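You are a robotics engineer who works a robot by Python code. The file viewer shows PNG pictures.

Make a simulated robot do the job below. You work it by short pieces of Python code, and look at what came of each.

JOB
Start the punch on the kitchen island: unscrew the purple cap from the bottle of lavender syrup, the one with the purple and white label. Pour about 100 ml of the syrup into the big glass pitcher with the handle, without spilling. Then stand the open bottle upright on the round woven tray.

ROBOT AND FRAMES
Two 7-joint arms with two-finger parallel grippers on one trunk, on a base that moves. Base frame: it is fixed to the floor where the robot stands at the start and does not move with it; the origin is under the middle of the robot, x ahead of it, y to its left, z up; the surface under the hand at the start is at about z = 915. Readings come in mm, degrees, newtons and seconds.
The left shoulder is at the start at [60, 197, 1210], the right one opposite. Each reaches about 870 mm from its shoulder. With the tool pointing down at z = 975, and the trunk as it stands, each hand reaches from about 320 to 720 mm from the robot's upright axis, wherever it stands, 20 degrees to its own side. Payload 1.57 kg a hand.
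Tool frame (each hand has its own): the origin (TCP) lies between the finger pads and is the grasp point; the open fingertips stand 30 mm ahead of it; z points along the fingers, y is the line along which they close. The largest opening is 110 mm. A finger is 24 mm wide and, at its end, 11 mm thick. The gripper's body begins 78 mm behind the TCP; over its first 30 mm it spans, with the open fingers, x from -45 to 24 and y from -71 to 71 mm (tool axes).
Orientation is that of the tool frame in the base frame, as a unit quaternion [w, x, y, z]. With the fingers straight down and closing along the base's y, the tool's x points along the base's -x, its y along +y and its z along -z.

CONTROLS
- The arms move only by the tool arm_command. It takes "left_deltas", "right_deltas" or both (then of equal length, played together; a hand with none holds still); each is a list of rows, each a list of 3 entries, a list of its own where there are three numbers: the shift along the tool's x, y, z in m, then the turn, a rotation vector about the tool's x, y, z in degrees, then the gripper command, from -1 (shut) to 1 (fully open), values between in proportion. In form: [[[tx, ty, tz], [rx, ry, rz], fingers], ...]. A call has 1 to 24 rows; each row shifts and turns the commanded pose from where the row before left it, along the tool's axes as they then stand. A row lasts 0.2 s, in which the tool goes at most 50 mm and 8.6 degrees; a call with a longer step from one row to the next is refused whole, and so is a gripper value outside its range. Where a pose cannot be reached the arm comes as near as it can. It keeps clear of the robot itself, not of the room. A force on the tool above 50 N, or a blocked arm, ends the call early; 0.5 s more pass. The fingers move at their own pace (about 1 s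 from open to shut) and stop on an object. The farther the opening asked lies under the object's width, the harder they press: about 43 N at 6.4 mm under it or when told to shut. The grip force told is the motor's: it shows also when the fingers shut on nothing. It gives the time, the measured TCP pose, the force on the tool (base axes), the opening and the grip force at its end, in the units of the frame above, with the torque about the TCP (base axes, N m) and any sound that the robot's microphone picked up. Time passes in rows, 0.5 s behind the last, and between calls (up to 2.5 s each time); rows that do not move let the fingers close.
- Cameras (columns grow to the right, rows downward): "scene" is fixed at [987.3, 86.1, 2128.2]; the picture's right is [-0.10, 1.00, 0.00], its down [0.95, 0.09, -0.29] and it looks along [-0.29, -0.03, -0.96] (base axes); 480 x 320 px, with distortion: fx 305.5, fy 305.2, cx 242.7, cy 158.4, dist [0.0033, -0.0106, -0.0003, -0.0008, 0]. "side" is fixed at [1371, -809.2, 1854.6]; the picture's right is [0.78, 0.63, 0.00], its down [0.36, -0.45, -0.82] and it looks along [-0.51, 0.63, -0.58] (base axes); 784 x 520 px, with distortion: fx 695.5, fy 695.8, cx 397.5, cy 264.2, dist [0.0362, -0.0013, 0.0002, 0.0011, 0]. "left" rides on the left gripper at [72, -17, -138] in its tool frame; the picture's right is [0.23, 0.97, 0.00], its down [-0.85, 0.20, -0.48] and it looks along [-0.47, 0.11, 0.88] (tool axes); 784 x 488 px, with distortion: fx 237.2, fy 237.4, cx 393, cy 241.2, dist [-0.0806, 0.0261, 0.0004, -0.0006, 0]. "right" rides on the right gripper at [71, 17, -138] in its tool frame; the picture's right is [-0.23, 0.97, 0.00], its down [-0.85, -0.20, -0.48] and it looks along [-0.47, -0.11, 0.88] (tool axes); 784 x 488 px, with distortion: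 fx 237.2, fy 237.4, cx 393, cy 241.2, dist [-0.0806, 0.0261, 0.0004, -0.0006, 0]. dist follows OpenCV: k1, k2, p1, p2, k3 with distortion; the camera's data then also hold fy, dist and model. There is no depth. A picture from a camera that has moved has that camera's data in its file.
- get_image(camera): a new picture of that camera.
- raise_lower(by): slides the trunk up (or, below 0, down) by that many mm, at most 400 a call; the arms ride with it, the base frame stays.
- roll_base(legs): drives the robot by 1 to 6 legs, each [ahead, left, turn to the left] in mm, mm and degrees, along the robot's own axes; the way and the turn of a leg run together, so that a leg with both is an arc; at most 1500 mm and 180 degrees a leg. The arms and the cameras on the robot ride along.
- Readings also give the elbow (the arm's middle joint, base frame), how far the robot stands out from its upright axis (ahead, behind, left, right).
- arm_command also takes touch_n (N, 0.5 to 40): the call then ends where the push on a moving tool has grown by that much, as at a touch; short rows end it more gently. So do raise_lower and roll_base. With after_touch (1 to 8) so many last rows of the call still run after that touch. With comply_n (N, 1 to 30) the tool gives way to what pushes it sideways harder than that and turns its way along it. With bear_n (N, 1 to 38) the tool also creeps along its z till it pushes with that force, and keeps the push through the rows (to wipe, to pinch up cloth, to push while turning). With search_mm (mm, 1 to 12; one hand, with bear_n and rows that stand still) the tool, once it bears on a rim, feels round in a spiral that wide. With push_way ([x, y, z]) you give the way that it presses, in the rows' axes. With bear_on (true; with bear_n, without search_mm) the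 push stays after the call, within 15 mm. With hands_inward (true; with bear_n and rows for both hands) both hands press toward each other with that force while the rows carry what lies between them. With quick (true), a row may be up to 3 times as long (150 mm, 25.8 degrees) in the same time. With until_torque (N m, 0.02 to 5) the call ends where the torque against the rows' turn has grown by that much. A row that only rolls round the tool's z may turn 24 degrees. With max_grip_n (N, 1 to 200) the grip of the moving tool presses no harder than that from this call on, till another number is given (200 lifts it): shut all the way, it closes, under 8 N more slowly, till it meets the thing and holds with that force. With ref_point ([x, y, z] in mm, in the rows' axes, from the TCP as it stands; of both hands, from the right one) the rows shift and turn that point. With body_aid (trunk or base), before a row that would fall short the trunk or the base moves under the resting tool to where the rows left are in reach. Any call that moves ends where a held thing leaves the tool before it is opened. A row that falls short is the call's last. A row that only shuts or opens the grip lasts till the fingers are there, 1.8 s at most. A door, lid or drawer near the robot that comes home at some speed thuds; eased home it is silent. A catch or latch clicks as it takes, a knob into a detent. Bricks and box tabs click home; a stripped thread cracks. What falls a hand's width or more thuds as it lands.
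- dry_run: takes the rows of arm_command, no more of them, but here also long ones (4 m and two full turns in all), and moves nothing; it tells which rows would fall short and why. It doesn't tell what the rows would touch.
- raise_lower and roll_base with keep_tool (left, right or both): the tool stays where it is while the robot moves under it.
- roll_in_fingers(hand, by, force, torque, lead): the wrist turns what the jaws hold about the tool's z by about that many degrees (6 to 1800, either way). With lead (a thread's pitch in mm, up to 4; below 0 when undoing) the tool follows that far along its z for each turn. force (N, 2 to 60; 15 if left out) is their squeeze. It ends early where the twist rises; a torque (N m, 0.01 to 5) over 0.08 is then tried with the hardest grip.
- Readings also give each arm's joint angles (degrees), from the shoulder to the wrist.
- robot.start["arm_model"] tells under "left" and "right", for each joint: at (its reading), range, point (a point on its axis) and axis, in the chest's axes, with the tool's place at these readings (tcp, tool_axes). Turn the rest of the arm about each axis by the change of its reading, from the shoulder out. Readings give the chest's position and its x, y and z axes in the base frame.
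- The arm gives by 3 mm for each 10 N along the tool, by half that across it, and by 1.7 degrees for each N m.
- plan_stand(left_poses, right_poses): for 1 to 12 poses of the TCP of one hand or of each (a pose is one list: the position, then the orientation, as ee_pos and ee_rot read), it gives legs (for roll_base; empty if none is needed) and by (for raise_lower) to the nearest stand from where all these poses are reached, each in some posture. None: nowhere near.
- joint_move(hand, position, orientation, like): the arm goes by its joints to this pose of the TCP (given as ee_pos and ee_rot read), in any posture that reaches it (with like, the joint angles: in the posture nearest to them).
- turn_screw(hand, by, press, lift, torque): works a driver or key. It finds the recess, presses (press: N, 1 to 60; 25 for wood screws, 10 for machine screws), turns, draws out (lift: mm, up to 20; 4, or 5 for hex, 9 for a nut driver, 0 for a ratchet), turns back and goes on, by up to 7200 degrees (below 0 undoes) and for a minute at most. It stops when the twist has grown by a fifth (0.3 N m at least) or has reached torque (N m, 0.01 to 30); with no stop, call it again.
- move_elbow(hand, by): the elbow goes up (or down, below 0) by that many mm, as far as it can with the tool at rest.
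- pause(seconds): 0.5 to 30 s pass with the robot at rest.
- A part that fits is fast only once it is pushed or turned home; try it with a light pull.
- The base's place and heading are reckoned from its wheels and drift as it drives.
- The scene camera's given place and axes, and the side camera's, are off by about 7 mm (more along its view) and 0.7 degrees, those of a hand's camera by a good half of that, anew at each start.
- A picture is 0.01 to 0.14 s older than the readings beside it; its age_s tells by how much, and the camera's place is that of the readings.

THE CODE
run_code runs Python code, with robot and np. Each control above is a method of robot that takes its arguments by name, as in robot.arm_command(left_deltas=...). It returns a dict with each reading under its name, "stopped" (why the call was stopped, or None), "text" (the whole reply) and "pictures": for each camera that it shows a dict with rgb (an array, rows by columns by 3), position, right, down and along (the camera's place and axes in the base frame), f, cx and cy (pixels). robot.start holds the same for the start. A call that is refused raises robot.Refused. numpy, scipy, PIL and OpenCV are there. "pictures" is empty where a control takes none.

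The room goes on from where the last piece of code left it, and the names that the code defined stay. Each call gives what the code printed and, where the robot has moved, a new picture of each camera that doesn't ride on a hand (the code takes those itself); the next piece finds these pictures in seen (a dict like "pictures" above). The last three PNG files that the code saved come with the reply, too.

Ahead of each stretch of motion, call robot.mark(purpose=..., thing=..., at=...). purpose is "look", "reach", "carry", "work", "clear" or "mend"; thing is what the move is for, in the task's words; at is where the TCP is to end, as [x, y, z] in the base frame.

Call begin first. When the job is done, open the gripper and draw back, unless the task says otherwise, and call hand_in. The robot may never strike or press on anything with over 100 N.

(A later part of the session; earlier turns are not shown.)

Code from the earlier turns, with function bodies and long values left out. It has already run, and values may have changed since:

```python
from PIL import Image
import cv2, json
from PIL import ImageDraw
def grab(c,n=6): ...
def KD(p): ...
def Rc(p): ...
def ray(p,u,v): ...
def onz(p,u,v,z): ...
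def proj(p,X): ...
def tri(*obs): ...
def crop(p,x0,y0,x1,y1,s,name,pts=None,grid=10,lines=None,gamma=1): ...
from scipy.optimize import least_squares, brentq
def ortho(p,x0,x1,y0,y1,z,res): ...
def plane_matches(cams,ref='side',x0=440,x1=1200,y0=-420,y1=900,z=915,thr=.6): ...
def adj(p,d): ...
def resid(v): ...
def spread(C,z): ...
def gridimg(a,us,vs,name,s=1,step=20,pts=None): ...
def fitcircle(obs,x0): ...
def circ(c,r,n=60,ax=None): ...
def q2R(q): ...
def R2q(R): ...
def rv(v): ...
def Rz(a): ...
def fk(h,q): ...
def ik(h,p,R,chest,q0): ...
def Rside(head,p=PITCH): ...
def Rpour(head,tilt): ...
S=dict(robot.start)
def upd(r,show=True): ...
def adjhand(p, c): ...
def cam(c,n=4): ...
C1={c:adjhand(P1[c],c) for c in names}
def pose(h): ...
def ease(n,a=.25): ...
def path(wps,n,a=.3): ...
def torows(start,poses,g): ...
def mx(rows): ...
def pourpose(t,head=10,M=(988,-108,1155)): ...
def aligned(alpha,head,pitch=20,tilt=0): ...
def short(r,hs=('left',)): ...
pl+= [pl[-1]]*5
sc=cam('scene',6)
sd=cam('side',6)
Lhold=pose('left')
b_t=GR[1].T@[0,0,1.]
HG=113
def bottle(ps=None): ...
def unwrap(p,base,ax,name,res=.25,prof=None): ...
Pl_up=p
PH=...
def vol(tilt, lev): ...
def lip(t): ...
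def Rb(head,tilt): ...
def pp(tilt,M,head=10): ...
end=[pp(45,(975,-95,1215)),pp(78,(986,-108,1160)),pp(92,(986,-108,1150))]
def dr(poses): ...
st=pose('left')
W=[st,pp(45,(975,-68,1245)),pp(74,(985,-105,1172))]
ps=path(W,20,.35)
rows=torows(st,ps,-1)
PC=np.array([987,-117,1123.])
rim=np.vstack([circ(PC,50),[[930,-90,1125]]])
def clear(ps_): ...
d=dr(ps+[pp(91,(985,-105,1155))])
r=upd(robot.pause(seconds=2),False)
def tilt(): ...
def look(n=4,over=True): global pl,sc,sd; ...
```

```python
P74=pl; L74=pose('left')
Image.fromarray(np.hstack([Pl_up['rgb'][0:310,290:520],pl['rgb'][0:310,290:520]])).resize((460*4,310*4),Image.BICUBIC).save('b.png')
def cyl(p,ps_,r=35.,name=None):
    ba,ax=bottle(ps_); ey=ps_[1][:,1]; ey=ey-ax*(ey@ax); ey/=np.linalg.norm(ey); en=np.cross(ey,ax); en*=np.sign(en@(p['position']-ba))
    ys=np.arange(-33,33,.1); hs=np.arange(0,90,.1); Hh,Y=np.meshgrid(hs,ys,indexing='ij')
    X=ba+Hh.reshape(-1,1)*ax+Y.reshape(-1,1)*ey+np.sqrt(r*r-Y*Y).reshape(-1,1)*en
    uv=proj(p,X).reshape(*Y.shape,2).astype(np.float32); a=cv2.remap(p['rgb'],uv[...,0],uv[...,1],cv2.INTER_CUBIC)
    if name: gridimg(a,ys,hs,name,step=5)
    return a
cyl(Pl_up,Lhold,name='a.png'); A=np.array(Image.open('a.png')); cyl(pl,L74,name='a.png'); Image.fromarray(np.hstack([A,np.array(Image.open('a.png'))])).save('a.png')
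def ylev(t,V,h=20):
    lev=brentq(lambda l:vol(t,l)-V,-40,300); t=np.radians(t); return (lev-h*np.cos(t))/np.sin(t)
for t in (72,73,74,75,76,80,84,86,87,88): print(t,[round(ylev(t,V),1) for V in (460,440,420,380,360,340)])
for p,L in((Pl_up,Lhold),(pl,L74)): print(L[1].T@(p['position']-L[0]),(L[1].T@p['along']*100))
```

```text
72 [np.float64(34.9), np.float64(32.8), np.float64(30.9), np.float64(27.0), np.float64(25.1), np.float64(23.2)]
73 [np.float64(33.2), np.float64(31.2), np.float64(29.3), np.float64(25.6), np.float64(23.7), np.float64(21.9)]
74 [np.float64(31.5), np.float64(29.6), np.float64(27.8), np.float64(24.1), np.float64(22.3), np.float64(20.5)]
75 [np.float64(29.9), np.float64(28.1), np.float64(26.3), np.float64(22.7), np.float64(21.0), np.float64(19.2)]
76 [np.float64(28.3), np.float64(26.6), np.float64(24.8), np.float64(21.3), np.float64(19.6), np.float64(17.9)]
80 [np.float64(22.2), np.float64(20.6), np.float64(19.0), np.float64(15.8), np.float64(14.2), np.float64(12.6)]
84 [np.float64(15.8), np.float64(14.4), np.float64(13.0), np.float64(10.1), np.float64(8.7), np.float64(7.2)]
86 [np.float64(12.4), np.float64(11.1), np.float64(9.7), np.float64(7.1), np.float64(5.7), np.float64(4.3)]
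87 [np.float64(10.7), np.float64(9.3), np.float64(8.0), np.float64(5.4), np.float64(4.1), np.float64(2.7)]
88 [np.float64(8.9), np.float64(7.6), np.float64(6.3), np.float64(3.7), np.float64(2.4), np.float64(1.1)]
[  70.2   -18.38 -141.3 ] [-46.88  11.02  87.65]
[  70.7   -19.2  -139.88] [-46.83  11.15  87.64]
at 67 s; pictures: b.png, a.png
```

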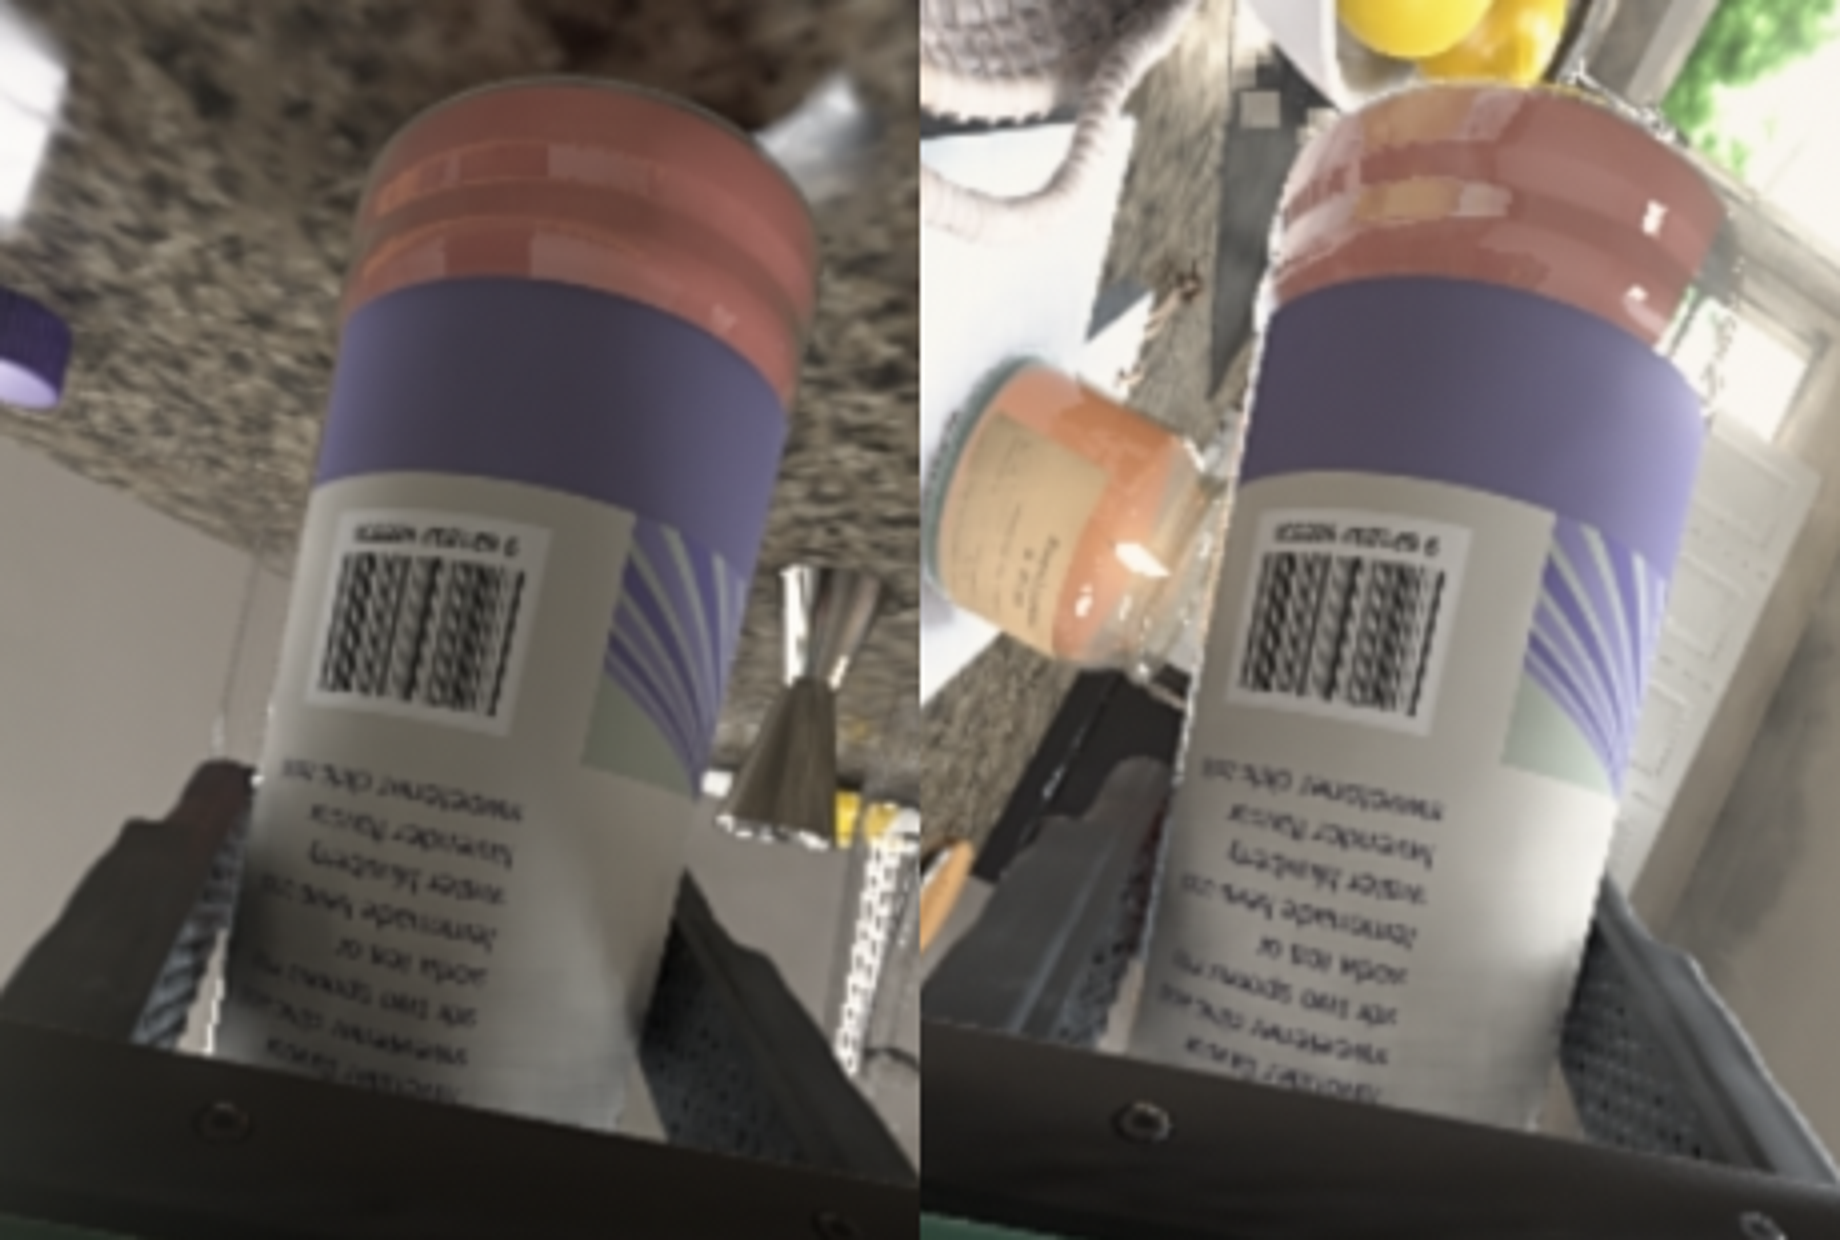

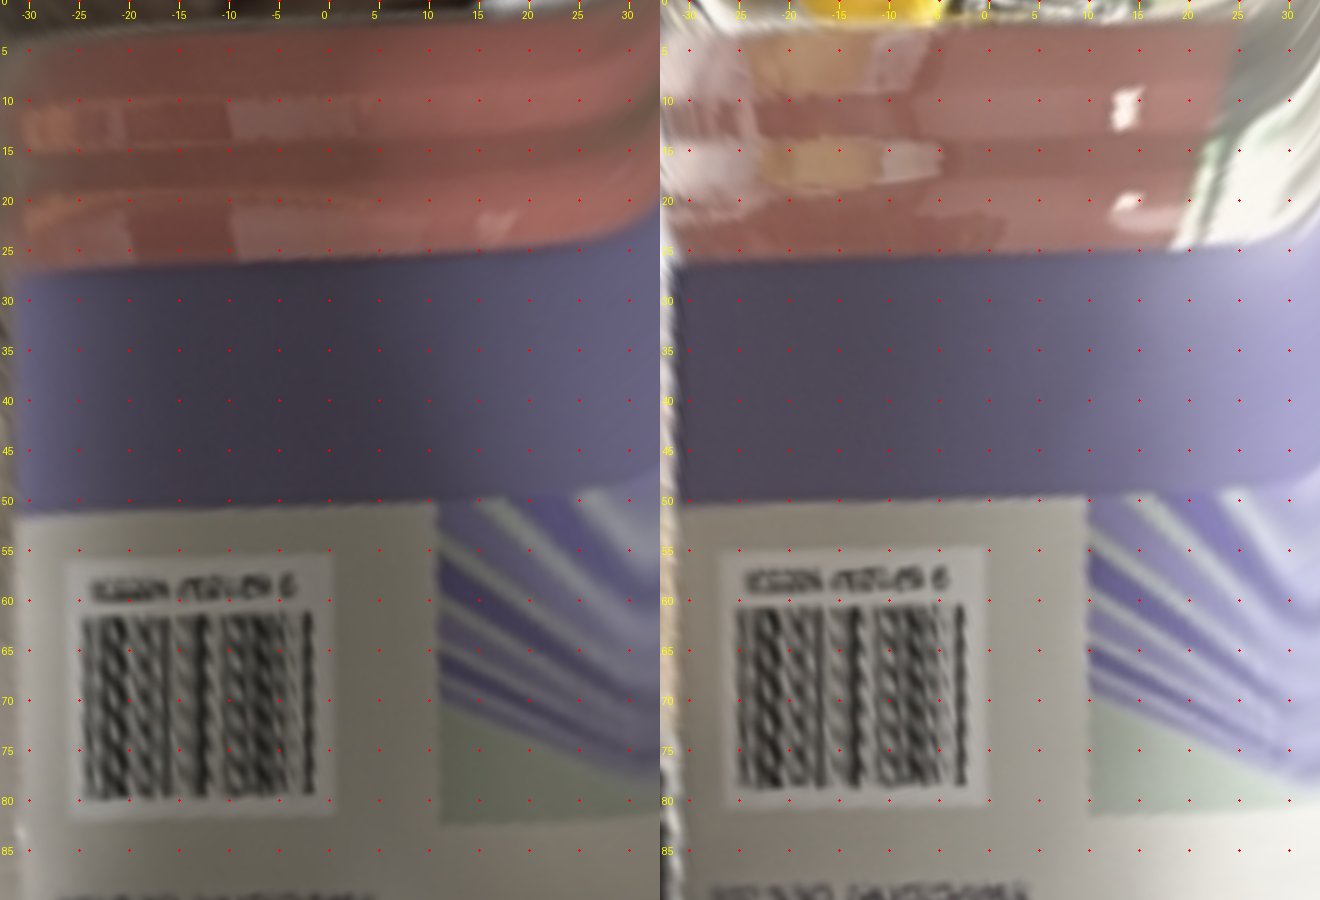

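```python
# check on the earlier upright view through the gap
p=C1['right']; o,d=ray(p,509.3,186.5); c0=np.array([709,-63.])
tt=np.roots([d[:2]@d[:2],2*(o[:2]-c0)@d[:2],(o[:2]-c0)@(o[:2]-c0)-35**2]).min(); lv=(o+tt*d)[2]-914; print('upright level',lv,vol(0,lv))
# camera fixed in the tool frame
TC={k:P74[k] for k in('f','fy','cx','cy','dist')}; TC['position']=np.array([70.5,-18.8,-140.5])
for k in('right','down','along'): TC[k]=L74[1].T@P74[k]
def edge(img,v,u0,u1,ch=None):
    row=img[v-1:v+2,u0:u1].mean(0); g=np.linalg.norm(np.diff(row,axis=0),axis=1) if ch is None else np.abs(np.diff(row@ch)); i=g[1:-1].argmax()+1
    return u0+i+.5+.5*(g[i-1]-g[i+1])/(g[i-1]-2*g[i]+g[i+1])
I=Pl_up['rgbf']; E=[]
for v in range(126,186,8): u=int(368-(v-122)*.21); E.append((edge(I,v,u-5,u+6),v))
for v in range(112,190,10): u=int(486-(v-104)*.235); E.append((edge(I,v,u-5,u+6,np.array([-.5,-.5,1.])),v))
print(np.round(E,1).tolist())
It=I.transpose(1,0,2); LB=[(u,edge(It,u,60,104,np.array([-1.,0,1.]))) for u in range(382,480,8)]
def bpose(v):
    a=b_t+np.array([0,v[2],0])+v[3]*np.cross([0,1,0],b_t); a/=np.linalg.norm(a)
    return np.array([0,v[0],0])+v[1]*np.cross([0,1,0],b_t)-HG*a,a
def hit(u,w,ba,a,r):
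    o,d=ray(TC,u,w); o=o-ba; op=o-(o@a)*a; dp=d-(d@a)*a; t=np.roots([dp@dp,2*op@dp,op@op-r*r]).real.min(); return o+t*d
def f(v):
    ba,a=bpose(v); res=[]
    for u,w in E:
        o,d=ray(TC,u,w); n=np.cross(d,a); res.append(abs((o-ba)@n)/np.linalg.norm(n)-36.9)
    for u,w in LB: res.append(hit(u,w,ba,a,36.9)@a-v[4])
    return np.r_[res,v[2]*20,v[3]*20]
s_=least_squares(f,[0,0,0,0,26]); print(s_.x,np.degrees(s_.x[2:4]),s_.fun.round(2))
BA,AX=bpose(s_.x)
print('bottom h',hit(425,20.3,BA,AX,33)@AX)
EY=np.array([0,1.,0]); EY=EY-AX*(EY@AX); EY/=np.linalg.norm(EY); EN=np.cross(EY,AX); EN*=np.sign(EN@(TC['position']-BA))
YS=np.arange(-30,33,.1); HS=np.arange(0,32,.1); Hh,Y=np.meshgrid(HS,YS,indexing='ij')
UV=proj(TC,BA+Hh.reshape(-1,1)*AX+Y.reshape(-1,1)*EY+np.sqrt(35**2-Y*Y).reshape(-1,1)*EN).reshape(*Y.shape,2).astype(np.float32)
def band(p): return cv2.remap(p['rgb'],UV[...,0],UV[...,1],cv2.INTER_CUBIC)
gridimg(band(P74),YS,HS,'a.png',step=5); Image.open('a.png').resize((1260,640)).save('a.png')
```

```text
upright level 86.3403582547711 322.6555281576877
[[366.6, 126.0], [364.8, 134.0], [363.5, 142.0], [361.9, 150.0], [360.5, 158.0], [359.2, 166.0], [356.7, 174.0], [356.0, 182.0], [485.4, 112.0], [482.9, 122.0], [480.5, 132.0], [478.3, 142.0], [475.5, 152.0], [473.5, 162.0], [471.0, 172.0], [468.6, 182.0]]
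[ 3.73  9.04  0.01  0.02 21.62] [0.55 1.2 ] [-0.08  0.09 -0.07 -0.09 -0.18 -0.33  0.35 -0.22  0.05 -0.04 -0.    0.09 -0.14  0.11  0.07  0.14 -0.48 -0.12 -0.1  -0.06 -0.06  0.05  0.04  0.07
  0.03  0.13  0.08  0.2   0.24  0.19  0.42]
bottom h -5.338664936319389
at 67 s; pictures: a.png
```

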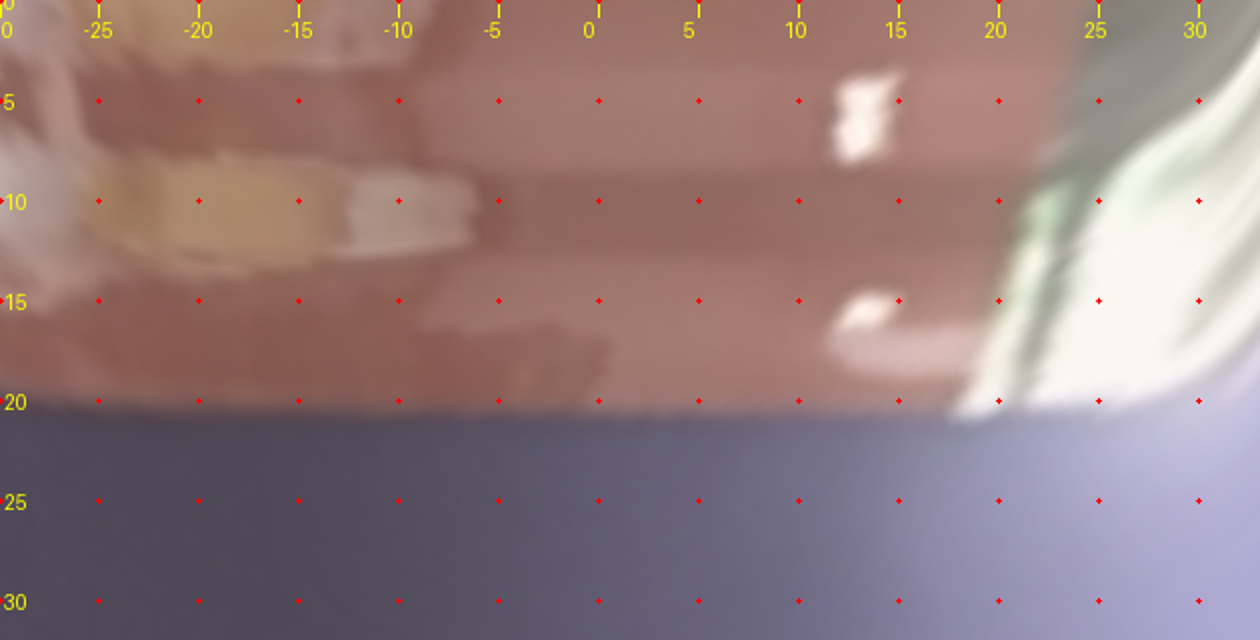

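```python
RL=35.6; RI=34.4
def f(v):
    ba,a=bpose(v); res=[]
    for u,w in E:
        o,d=ray(TC,u,w); n=np.cross(d,a); res.append(abs((o-ba)@n)/np.linalg.norm(n)-RL)
    for u,w in LB: res.append(hit(u,w,ba,a,RL)@a-v[4])
    return np.r_[res,v[2]*20,v[3]*20]
s_=least_squares(f,[0,0,0,0,26]); BA,AX=bpose(s_.x); BA=BA+AX*(s_.x[4]-27); print(s_.x)
PH=np.array([[1.5,31],[8,35],[26,RI],[152,RI],[160,35],[170,33],[180,28.5],[190,20.5],[195,18],[200,17],[210,15.7],[230,14],[250,12.6],[270,11.5],[288,11]])
hh=np.arange(1.75,288,.5); rr_=np.interp(hh,*PH.T)
UV=proj(TC,BA+Hh.reshape(-1,1)*AX+Y.reshape(-1,1)*EY+np.sqrt(RI**2-Y*Y).reshape(-1,1)*EN).reshape(*Y.shape,2).astype(np.float32)
def gauge(p,t):
    a=band(p).astype(float); k=(a[...,0]-a[...,1])/(a[...,0]+a[...,1]+1); ys=[]
    for h in range(6,25,2):
        row=k[h*10-10:h*10+10].mean(0); g=np.convolve(row,np.r_[-np.ones(15),np.ones(15)],'same'); g[:150]=g[-20:]=0
        ys.append(YS[g.argmax()]+(h-20)/np.tan(np.radians(t)))
    y=np.median(ys); tr_=np.radians(t); return vol(t,y*np.sin(tr_)+20*np.cos(tr_)),y,np.std(ys)
print(gauge(P74,73.87),[(t,round(vol(t,lip(t)))) for t in range(85,93)])
M=(985,-105,1156)
def tipto(t,n,M=M):
    st=pose('left'); m0=st[0]+st[1]@b_t*175; t0=tilt()
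    ps=[pp(t0+(t-t0)*s,m0+(np.array(M)-m0)*s) for s in ease(n,.5)]
    return upd(robot.arm_command(left_deltas=torows(st,ps,-1)),False)
r=tipto(86,10); short(r)
r=upd(robot.pause(seconds=3),False); short(r)
look(); P86=pl; t86=tilt(); print(gauge(pl,tilt()))
gridimg(band(pl),YS,HS,'c.png',step=5); Image.open('c.png').resize((1260,640)).save('c.png')
```

```text
[ 2.94  3.2   0.01  0.02 24.2 ]
(np.float64(314.9179185702672), np.float64(19.12159505105007), np.float64(3.1397353780354997)) [(85, 426), (86, 382), (87, 337), (88, 292), (89, 247), (90, 204), (91, 163), (92, 124)]
t 69.8 stopped None
left {'ee_pos': [954.8, 66.6, 1143.1], 'ee_rot': [0.366, 0.339, 0.632, 0.593], 'contact_force': [-0.4, 0.2, -3.9], 'wrist_torque': [-0.1, 0.0, 0.01], 'width': 73.2, 'grip_force': 41.7, 'joint angles': [-21.0, 72.1, -30.5, 53.4, 77.8, -35.2, -124.4], 'elbow': [453.5, -66.7, 1274.1], "joints allow a turn about the tool's z of": [40.0, -310.0]}
t 73.2 stopped None
left {'ee_pos': [954.7, 66.6, 1143.1], 'ee_rot': [0.367, 0.337, 0.633, 0.592], 'contact_force': [0.1, -0.8, -3.3], 'mean force': [0.15, -0.01, -3.69], 'wrist_torque': [-0.1, -0.01, -0.01], 'width': 73.2, 'grip_force': 42.4, 'joint angles': [-21.0, 72.1, -30.5, 53.4, 77.8, -35.2, -124.3], 'elbow': [453.5, -66.7, 1274.1]}
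tilt 86.04 mouth [ 985.94 -105.17 1155.17] clear 15
(np.float64(283.6163628974608), np.float64(0.6616939220767326), np.float64(0.3303261616883259))
at 73 s; pictures: scene, side, a.png, b.png, c.png
```

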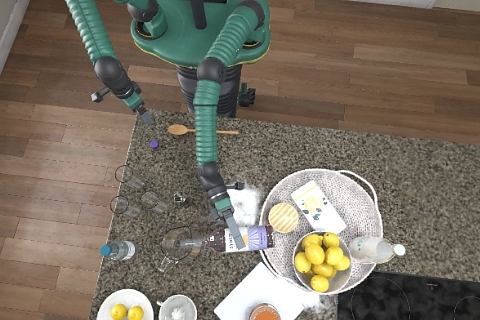

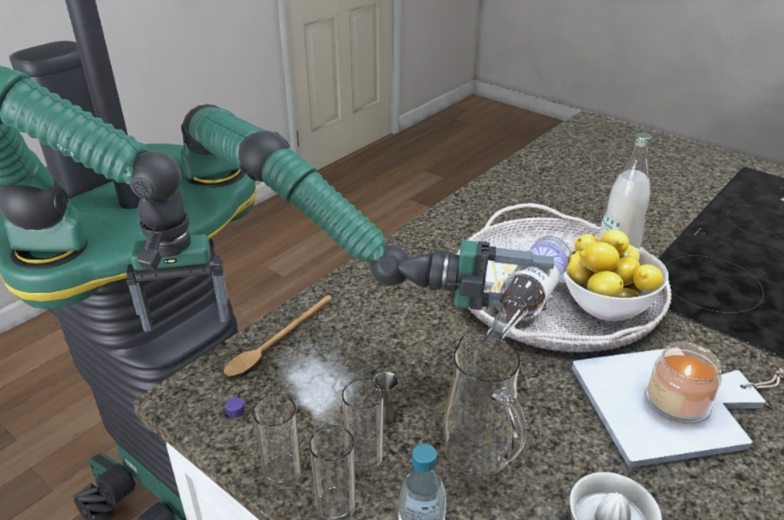

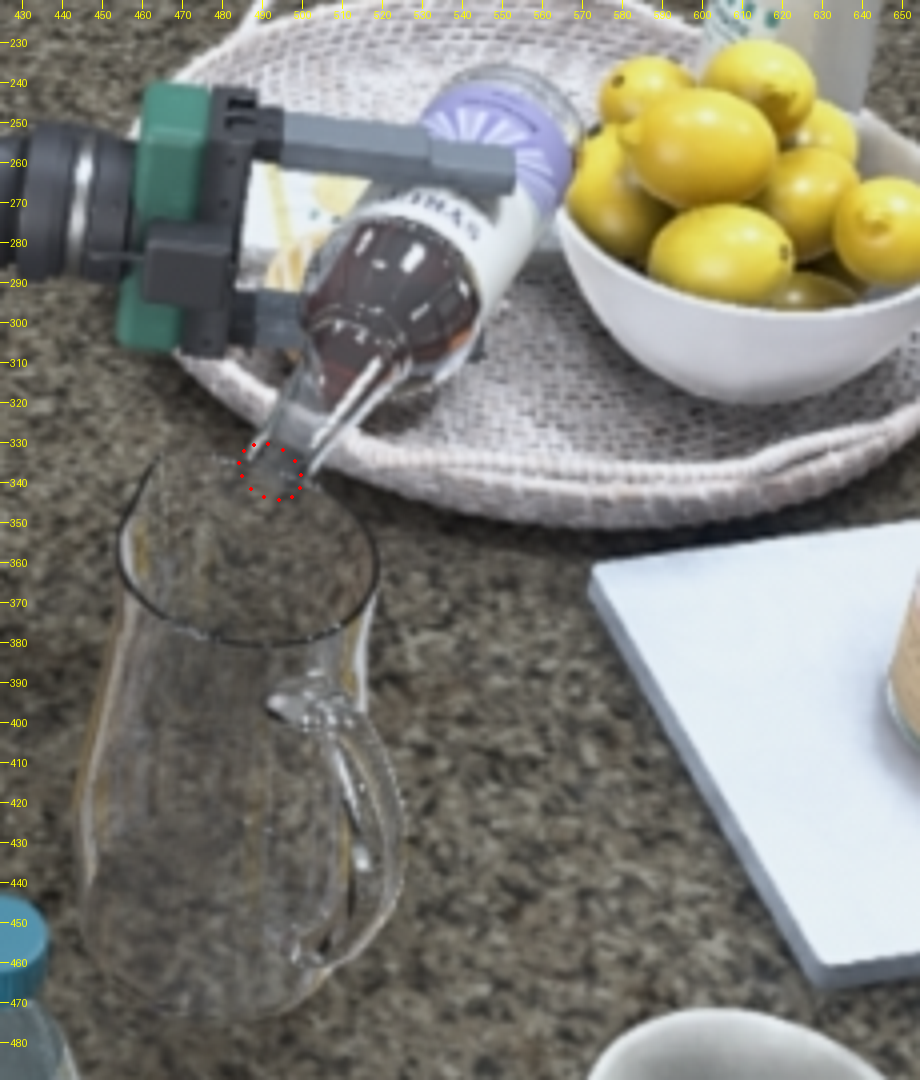

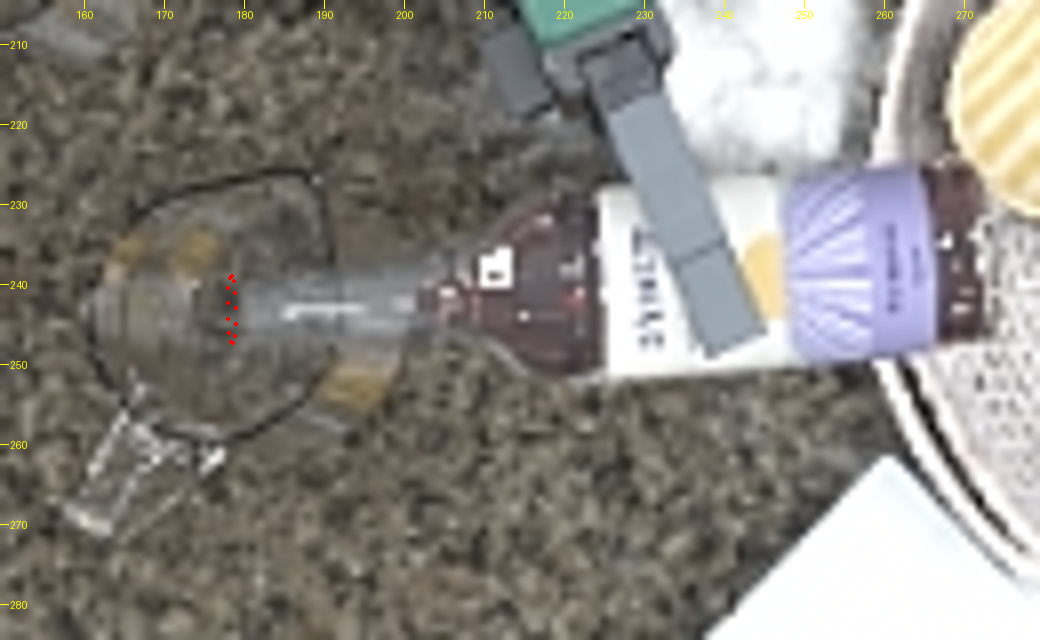

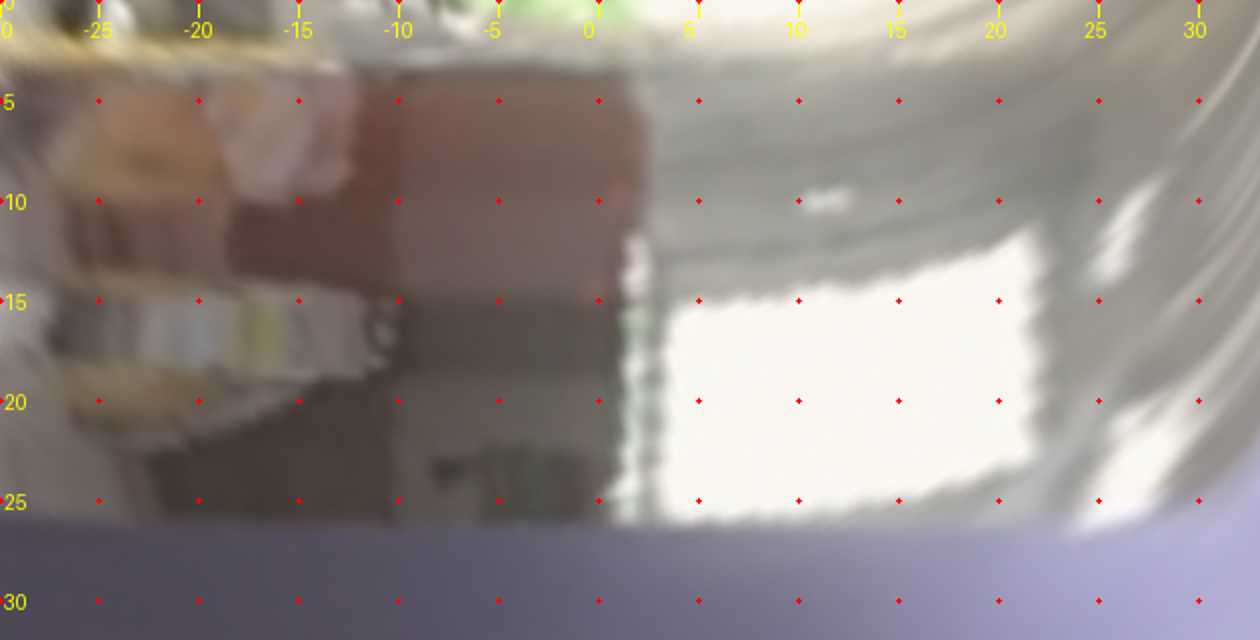

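```python
r=upd(robot.pause(seconds=3),False); print(r['clock'],r['left_mean force'])
LOG=[]
def snap():
    a=robot.get_image(camera='left')['pictures']['left']; b=robot.get_image(camera='side')['pictures']['side']
    LOG.append((S['clock'],tilt(),a,b,S.get('left_mean force'),S['left_wrist_torque'])); print(len(LOG)-1,S['clock'],round(tilt(),2),np.round(gauge(a,tilt()),1),S.get('left_mean force'),S['left_wrist_torque'])
def sheet(L):
    ims=[]
    for e in L:
        im=Image.fromarray(band(e[2])[:280,:400]); d=ImageDraw.Draw(im)
        for y in range(-25,10,5): X=(y+30)*10; d.line([(X,0),(X,10)],fill=(255,255,0)); d.text((X-6,12),str(y),fill=(255,0,0)); d.ellipse([X-1,199,X+1,201],fill=(255,0,0))
        d.text((2,265),'%.1f s %.2f'%(e[0],e[1]),fill=(255,255,0)); ims.append(np.array(im))
    while len(ims)%3: ims.append(ims[0]*0)
    Image.fromarray(np.vstack([np.hstack(ims[i:i+3]) for i in range(0,len(ims),3)])).save('a.png')
    a=np.hstack([e[3]['rgb'][270:485,435:550] for e in L[-5:]]); Image.fromarray(a).resize((a.shape[1]*3,a.shape[0]*3),Image.BICUBIC).save('b.png')
snap()
r=tipto(90.3,10); snap()
for i in range(4):
    r=upd(robot.pause(seconds=1),False); snap()
sheet(LOG)
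```

```text
76.2 [0.02, 0.0, -3.64]
0 76.2 86.04 [283.5   0.7   0.4] [0.02, 0.0, -3.64] [-0.12, 0.0, 0.0]
1 78.5 90.2 [279.2  -6.1   0.2] [0.02, 0.0, -3.64] [-0.03, -0.01, 0.01]
2 81.0 90.2 [276.8  -6.3   0.1] [-0.01, -0.17, -3.67] [-0.04, -0.03, 0.01]
3 83.6 90.2 [270.1  -6.7   0.4] [-0.1, 0.12, -3.45] [-0.02, -0.02, 0.01]
4 86.2 90.2 [261.1  -7.3   0.3] [-0.23, 0.18, -3.5] [-0.06, 0.03, -0.03]
5 88.8 90.2 [259.6  -7.4   0.2] [0.13, -0.01, -3.45] [-0.01, 0.01, 0.03]
at 90 s; pictures: scene, side, a.png, b.png
```

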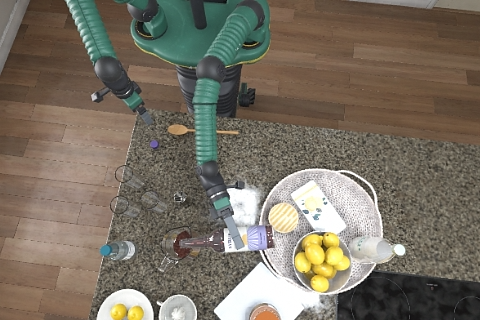

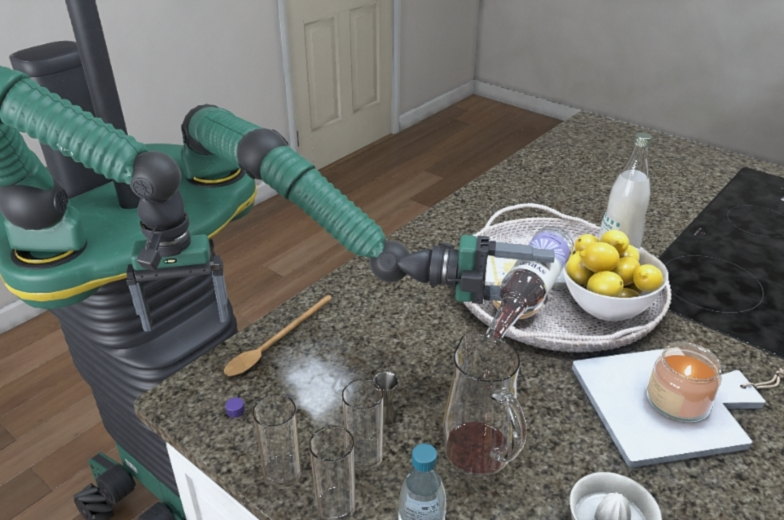

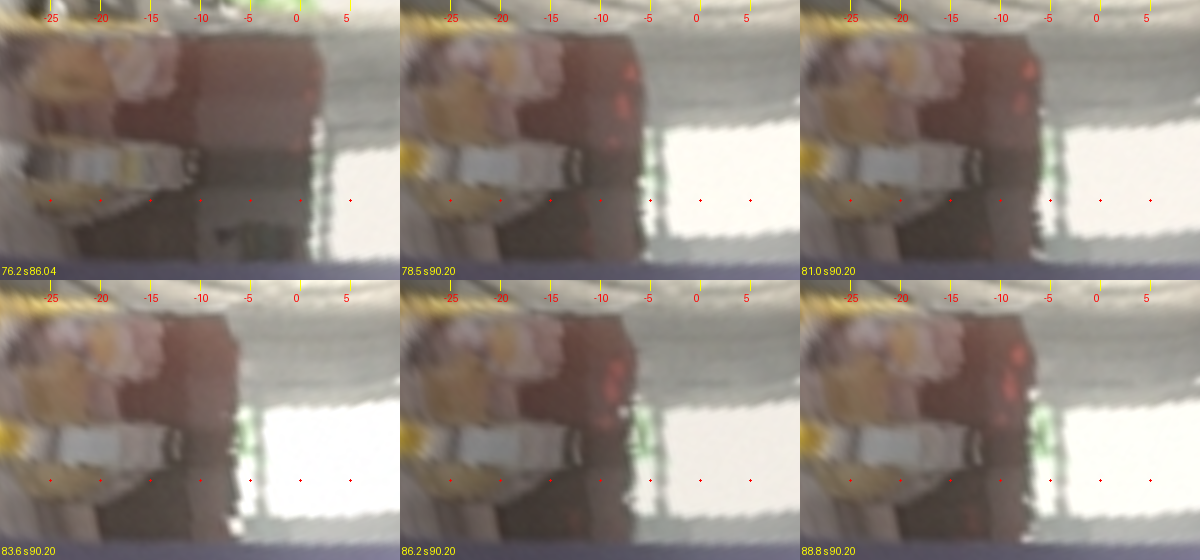

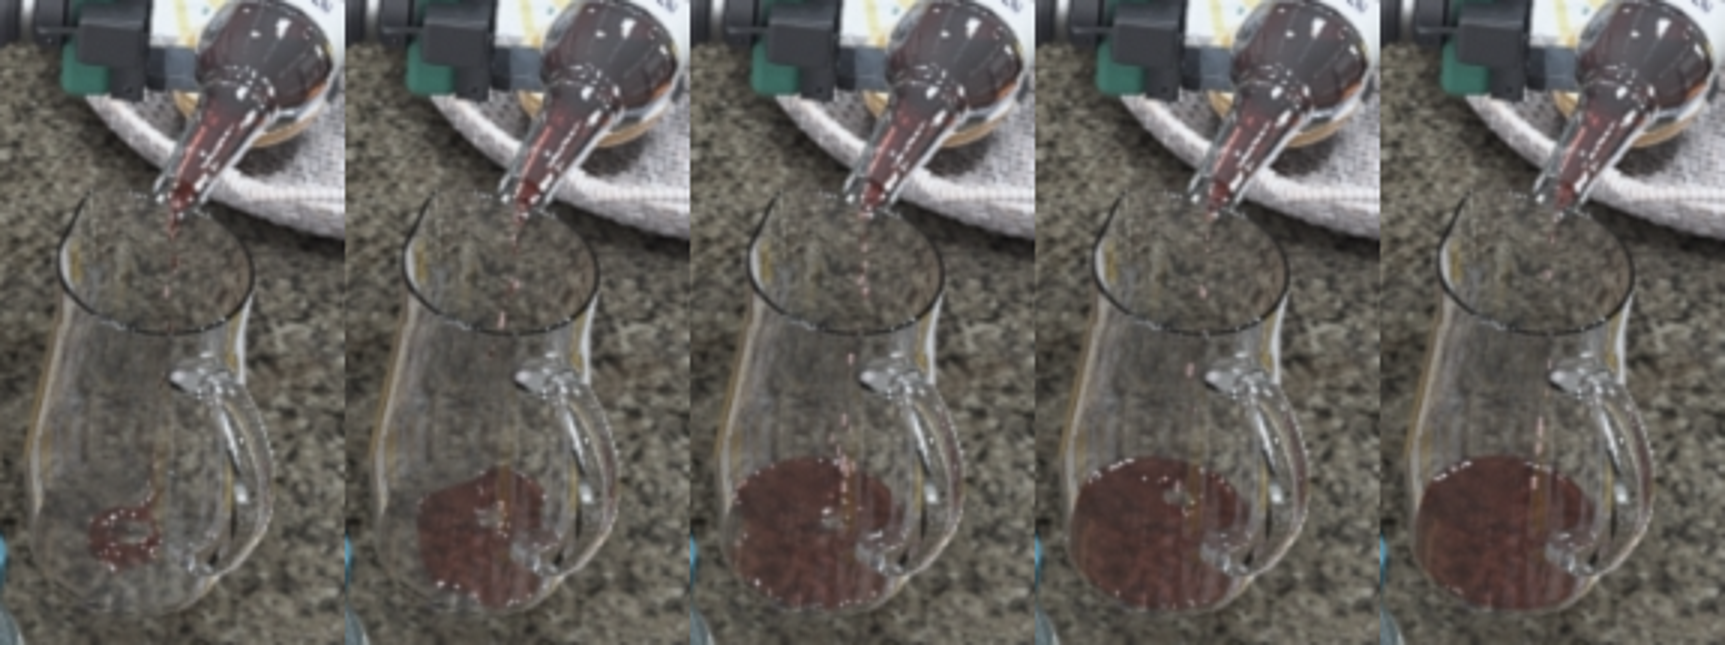

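```python
n0=len(LOG)
r=tipto(92.0,5); snap(); back=False
for i in range(5):
    r=upd(robot.pause(seconds=1.5),False); snap()
    if gauge(LOG[-1][2],tilt())[0]<188:
        r=tipto(86,5); back=True; break
sheet(LOG[n0:]); print(back)
```

```text
6 94.8 92.1 [250.8 -11.3   0.4] [0.13, -0.01, -3.45] [0.02, -0.04, -0.01]
7 97.9 92.1 [223.  -13.2   0.4] [0.09, 0.1, -3.37] [-0.04, 0.01, 0.02]
8 101.0 92.1 [204.6 -14.4   0.3] [0.16, 0.07, -2.89] [-0.05, 0.0, 0.0]
9 104.0 92.1 [201.4 -14.7   0.2] [0.08, 0.28, -2.82] [-0.03, 0.0, 0.02]
10 107.1 92.1 [199.3 -14.8   0.2] [-0.1, -0.28, -2.74] [-0.03, 0.0, 0.01]
11 110.1 92.1 [199.5 -14.8   0.2] [0.12, -0.06, -2.61] [-0.05, -0.01, 0.01]
False
at 112 s; pictures: scene, side, a.png, b.png
```

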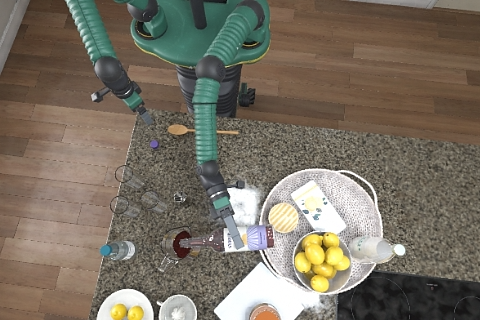

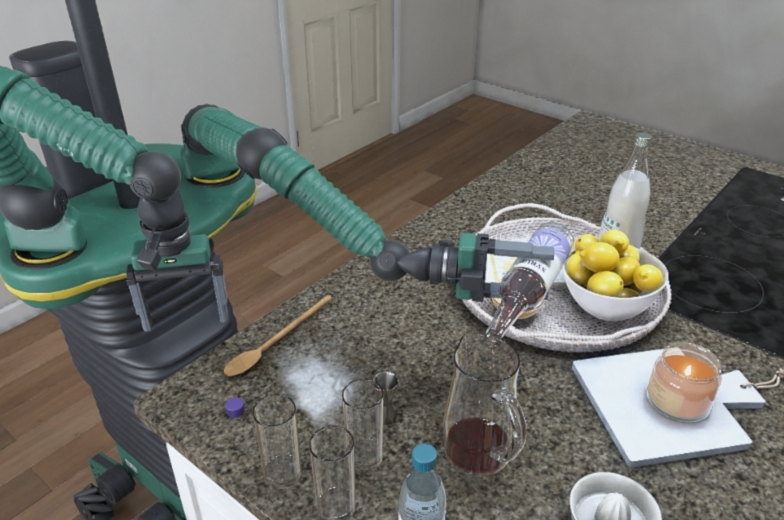

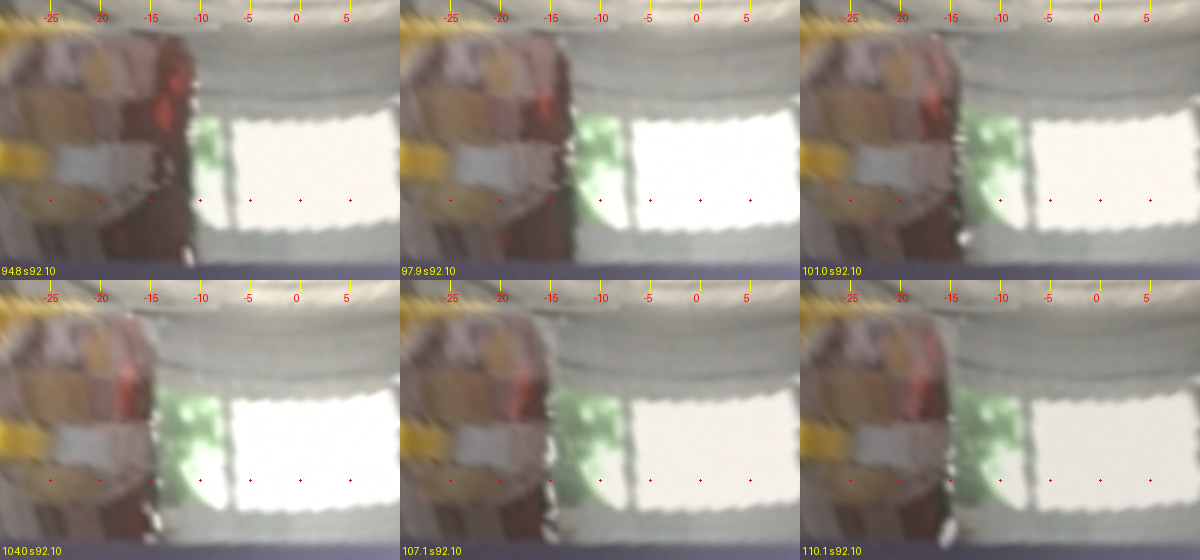

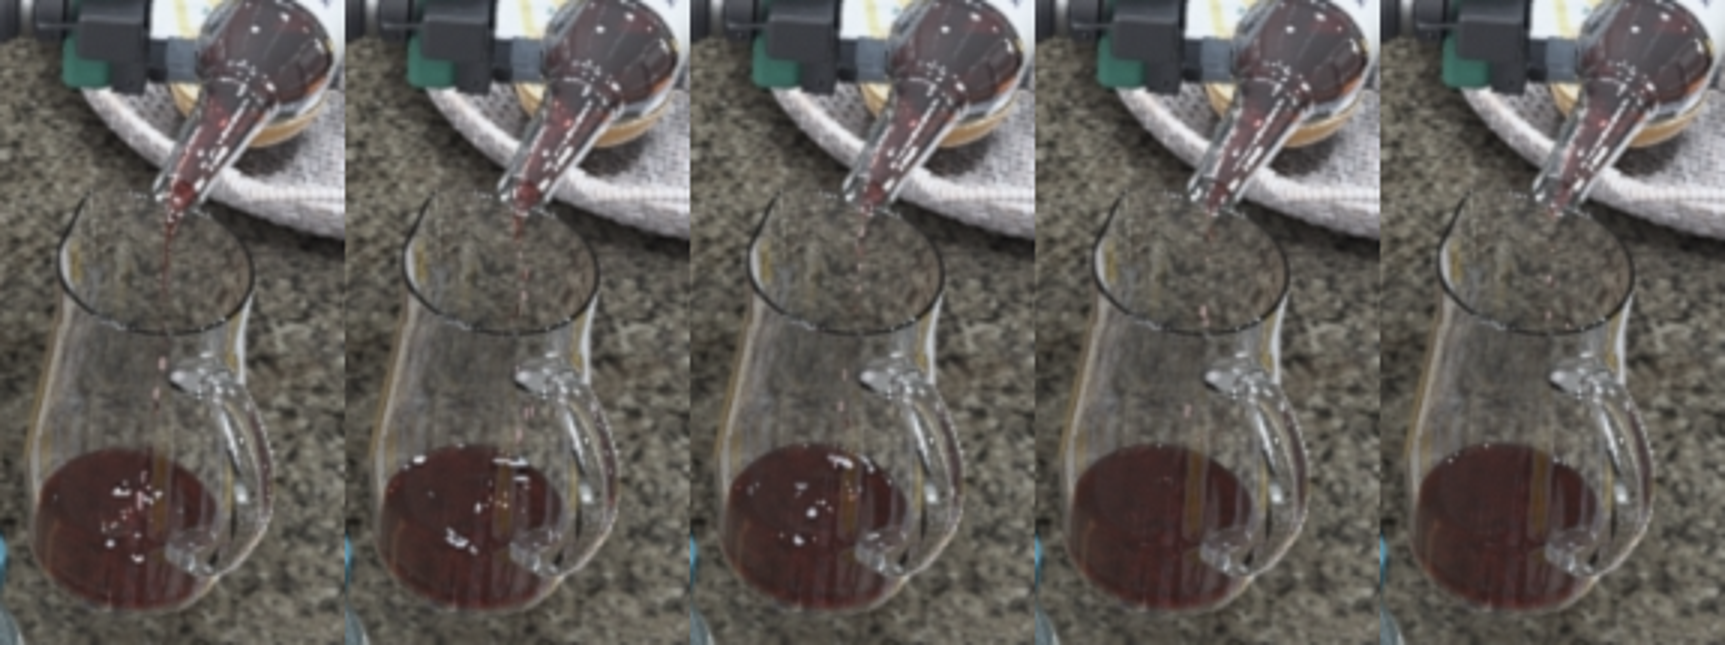

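```python
r=upd(robot.pause(seconds=4),False); short(r)
sd=cam('side',2); pl=cam('left',1); print(tilt(),gauge(pl,tilt()))
def gauge2(p,t):
    a=band(p).astype(float).mean(2); ys=[]
    for h in (14,16,18):
        row=a[h*10-10:h*10+10].mean(0); y0=gauge(p,t)[1]; i0=int((y0+30)*10); g=np.convolve(row,np.r_[np.ones(6),-np.ones(6)],'same')[i0-15:i0+15]
        ys.append(YS[i0-15+g.argmax()]+(h-20)/np.tan(np.radians(t)))
    y=np.mean(ys); tr_=np.radians(t); return round(vol(t,y*np.sin(tr_)+20*np.cos(tr_)),1),round(y,2)
print([gauge2(e[2],e[1]) for e in LOG],gauge2(pl,tilt()))
crop(sd,435,405,525,485,10,'a.png',gamma=.7)
crop(LOG[4][3],435,405,525,485,10,'b.png',gamma=.7)
```

```text
t 119.1 stopped None
left {'ee_pos': [954.9, 67.0, 1163.1], 'ee_rot': [0.346, 0.362, 0.603, 0.621], 'contact_force': [-0.5, 0.0, -1.8], 'mean force': [0.05, 0.02, -2.6], 'wrist_torque': [-0.02, -0.01, -0.04], 'width': 73.1, 'grip_force': 41.7, 'joint angles': [-21.8, 71.1, -32.2, 54.5, 75.7, -35.8, -127.2], 'elbow': [450.0, -67.2, 1280.3]}
92.10348700418076 (np.float64(199.27986025231283), np.float64(-14.816353614706149), np.float64(0.21099363302591298))
[(np.float64(288.0), np.float64(0.99)), (np.float64(285.2), np.float64(-5.72)), (np.float64(284.2), np.float64(-5.79)), (np.float64(281.2), np.float64(-5.99)), (np.float64(269.8), np.float64(-6.75)), (np.float64(266.8), np.float64(-6.95)), (np.float64(258.7), np.float64(-10.75)), (np.float64(227.6), np.float64(-12.85)), (np.float64(209.7), np.float64(-14.09)), (np.float64(204.4), np.float64(-14.45)), (np.float64(194.5), np.float64(-15.15)), (np.float64(195.9), np.float64(-15.05))] (np.float64(183.8), np.float64(-15.92))
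at 121 s; pictures: scene, side, a.png, b.png
```

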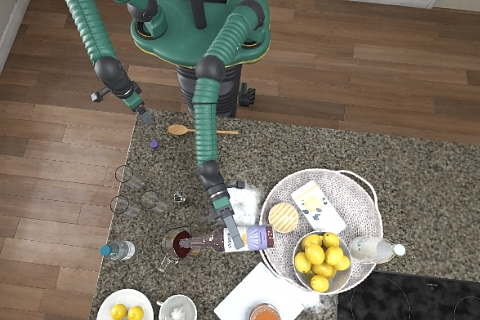

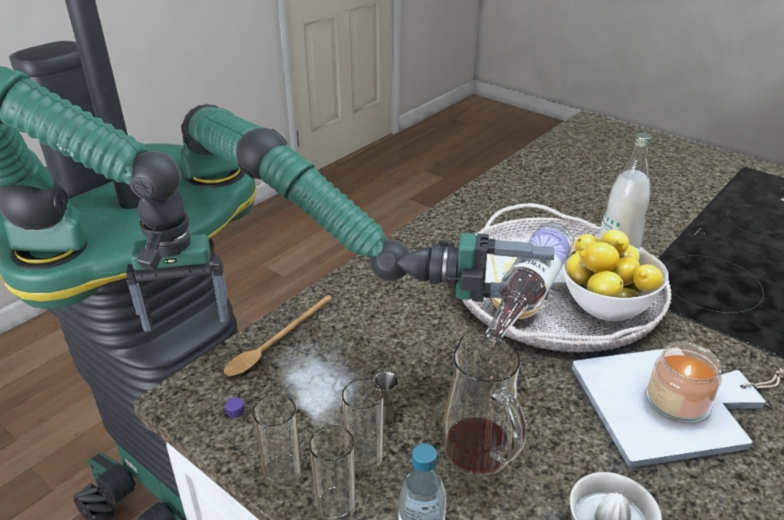

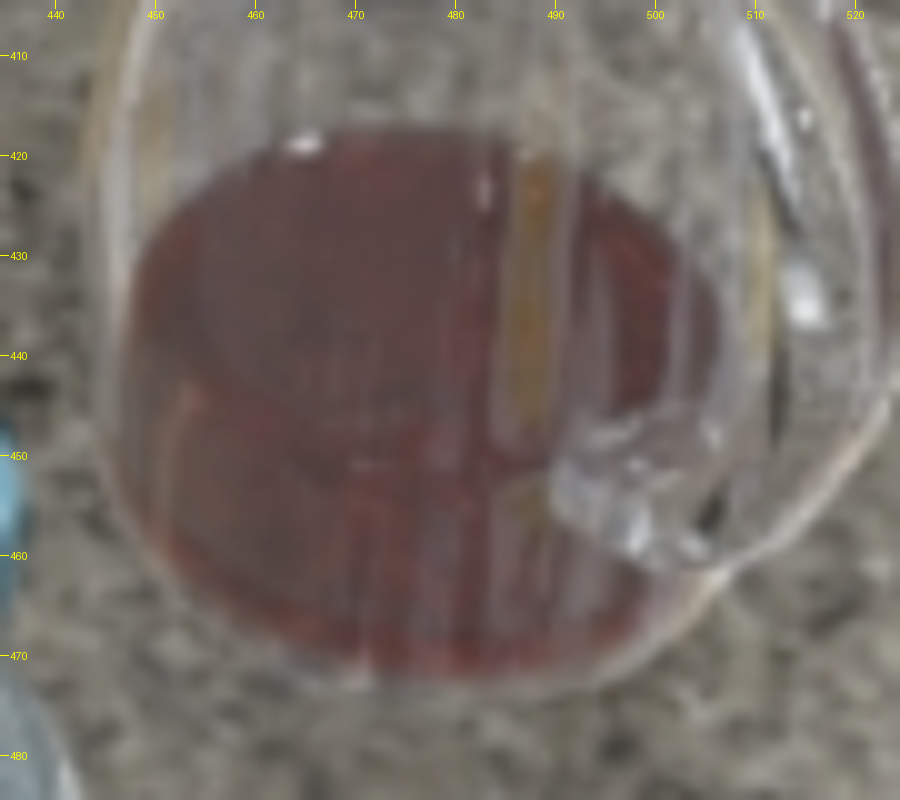

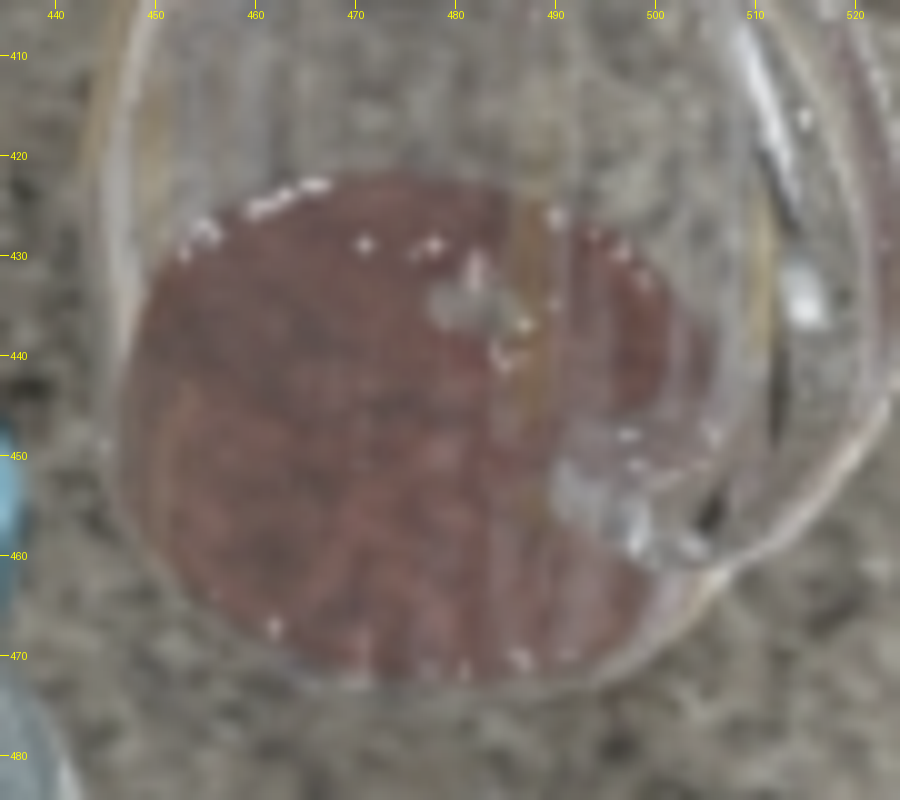

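```python
r=tipto(70,11,(985,-105,1180)); short(r)
look(2); print(gauge(pl,tilt()))
gridimg(band(pl),YS,HS,'c.png',step=5); Image.open('c.png').resize((1260,640)).save('c.png')
TT=np.array([787,484,1037.])
for hd in (20,30,40):
    st=pose('left')
    W=[st,pp(42,(960,-45,1265)),(np.array([865,160,1165.]),Rb(18,8)),(np.array([790,350,1145.]),Rb((hd+18)/2,0)),(TT+[0,0,55],Rb(hd,0))]
    ps=path(W,24,.3); print(hd,mx(torows(st,ps,-1)),min(clear(x) for x in ps),dr(ps[1:]+[(TT,Rb(hd,0))]))
```

```text
t 126.9 stopped None
left {'ee_pos': [957.9, 57.6, 1120.6], 'ee_rot': [0.426, 0.268, 0.697, 0.511], 'contact_force': [0.0, -0.3, -2.1], 'wrist_torque': [-0.12, -0.04, 0.0], 'width': 73.1, 'grip_force': 42.5, 'joint angles': [-20.1, 72.3, -27.5, 52.3, 81.1, -32.4, -114.4], 'elbow': [457.4, -63.3, 1269.1], "joints allow a turn about the tool's z of": [60.0, -300.0]}
tilt 70.28 mouth [ 987.37 -104.48 1179.65] clear 25
(np.float64(202.61168320272955), np.float64(11.807841650732396), np.float64(1.002272621924948))
20 (np.float64(37.60610704438174), np.float64(7.885566317478428)) 27.630752154791423 OK
30 (np.float64(37.55726140876583), np.float64(7.90754274177323)) 27.64221999068352 OK
40 (np.float64(37.415203795708635), np.float64(7.973326756248806)) 27.669600391915928 OK
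at 127 s; pictures: scene, side, a.png, b.png, c.png
```

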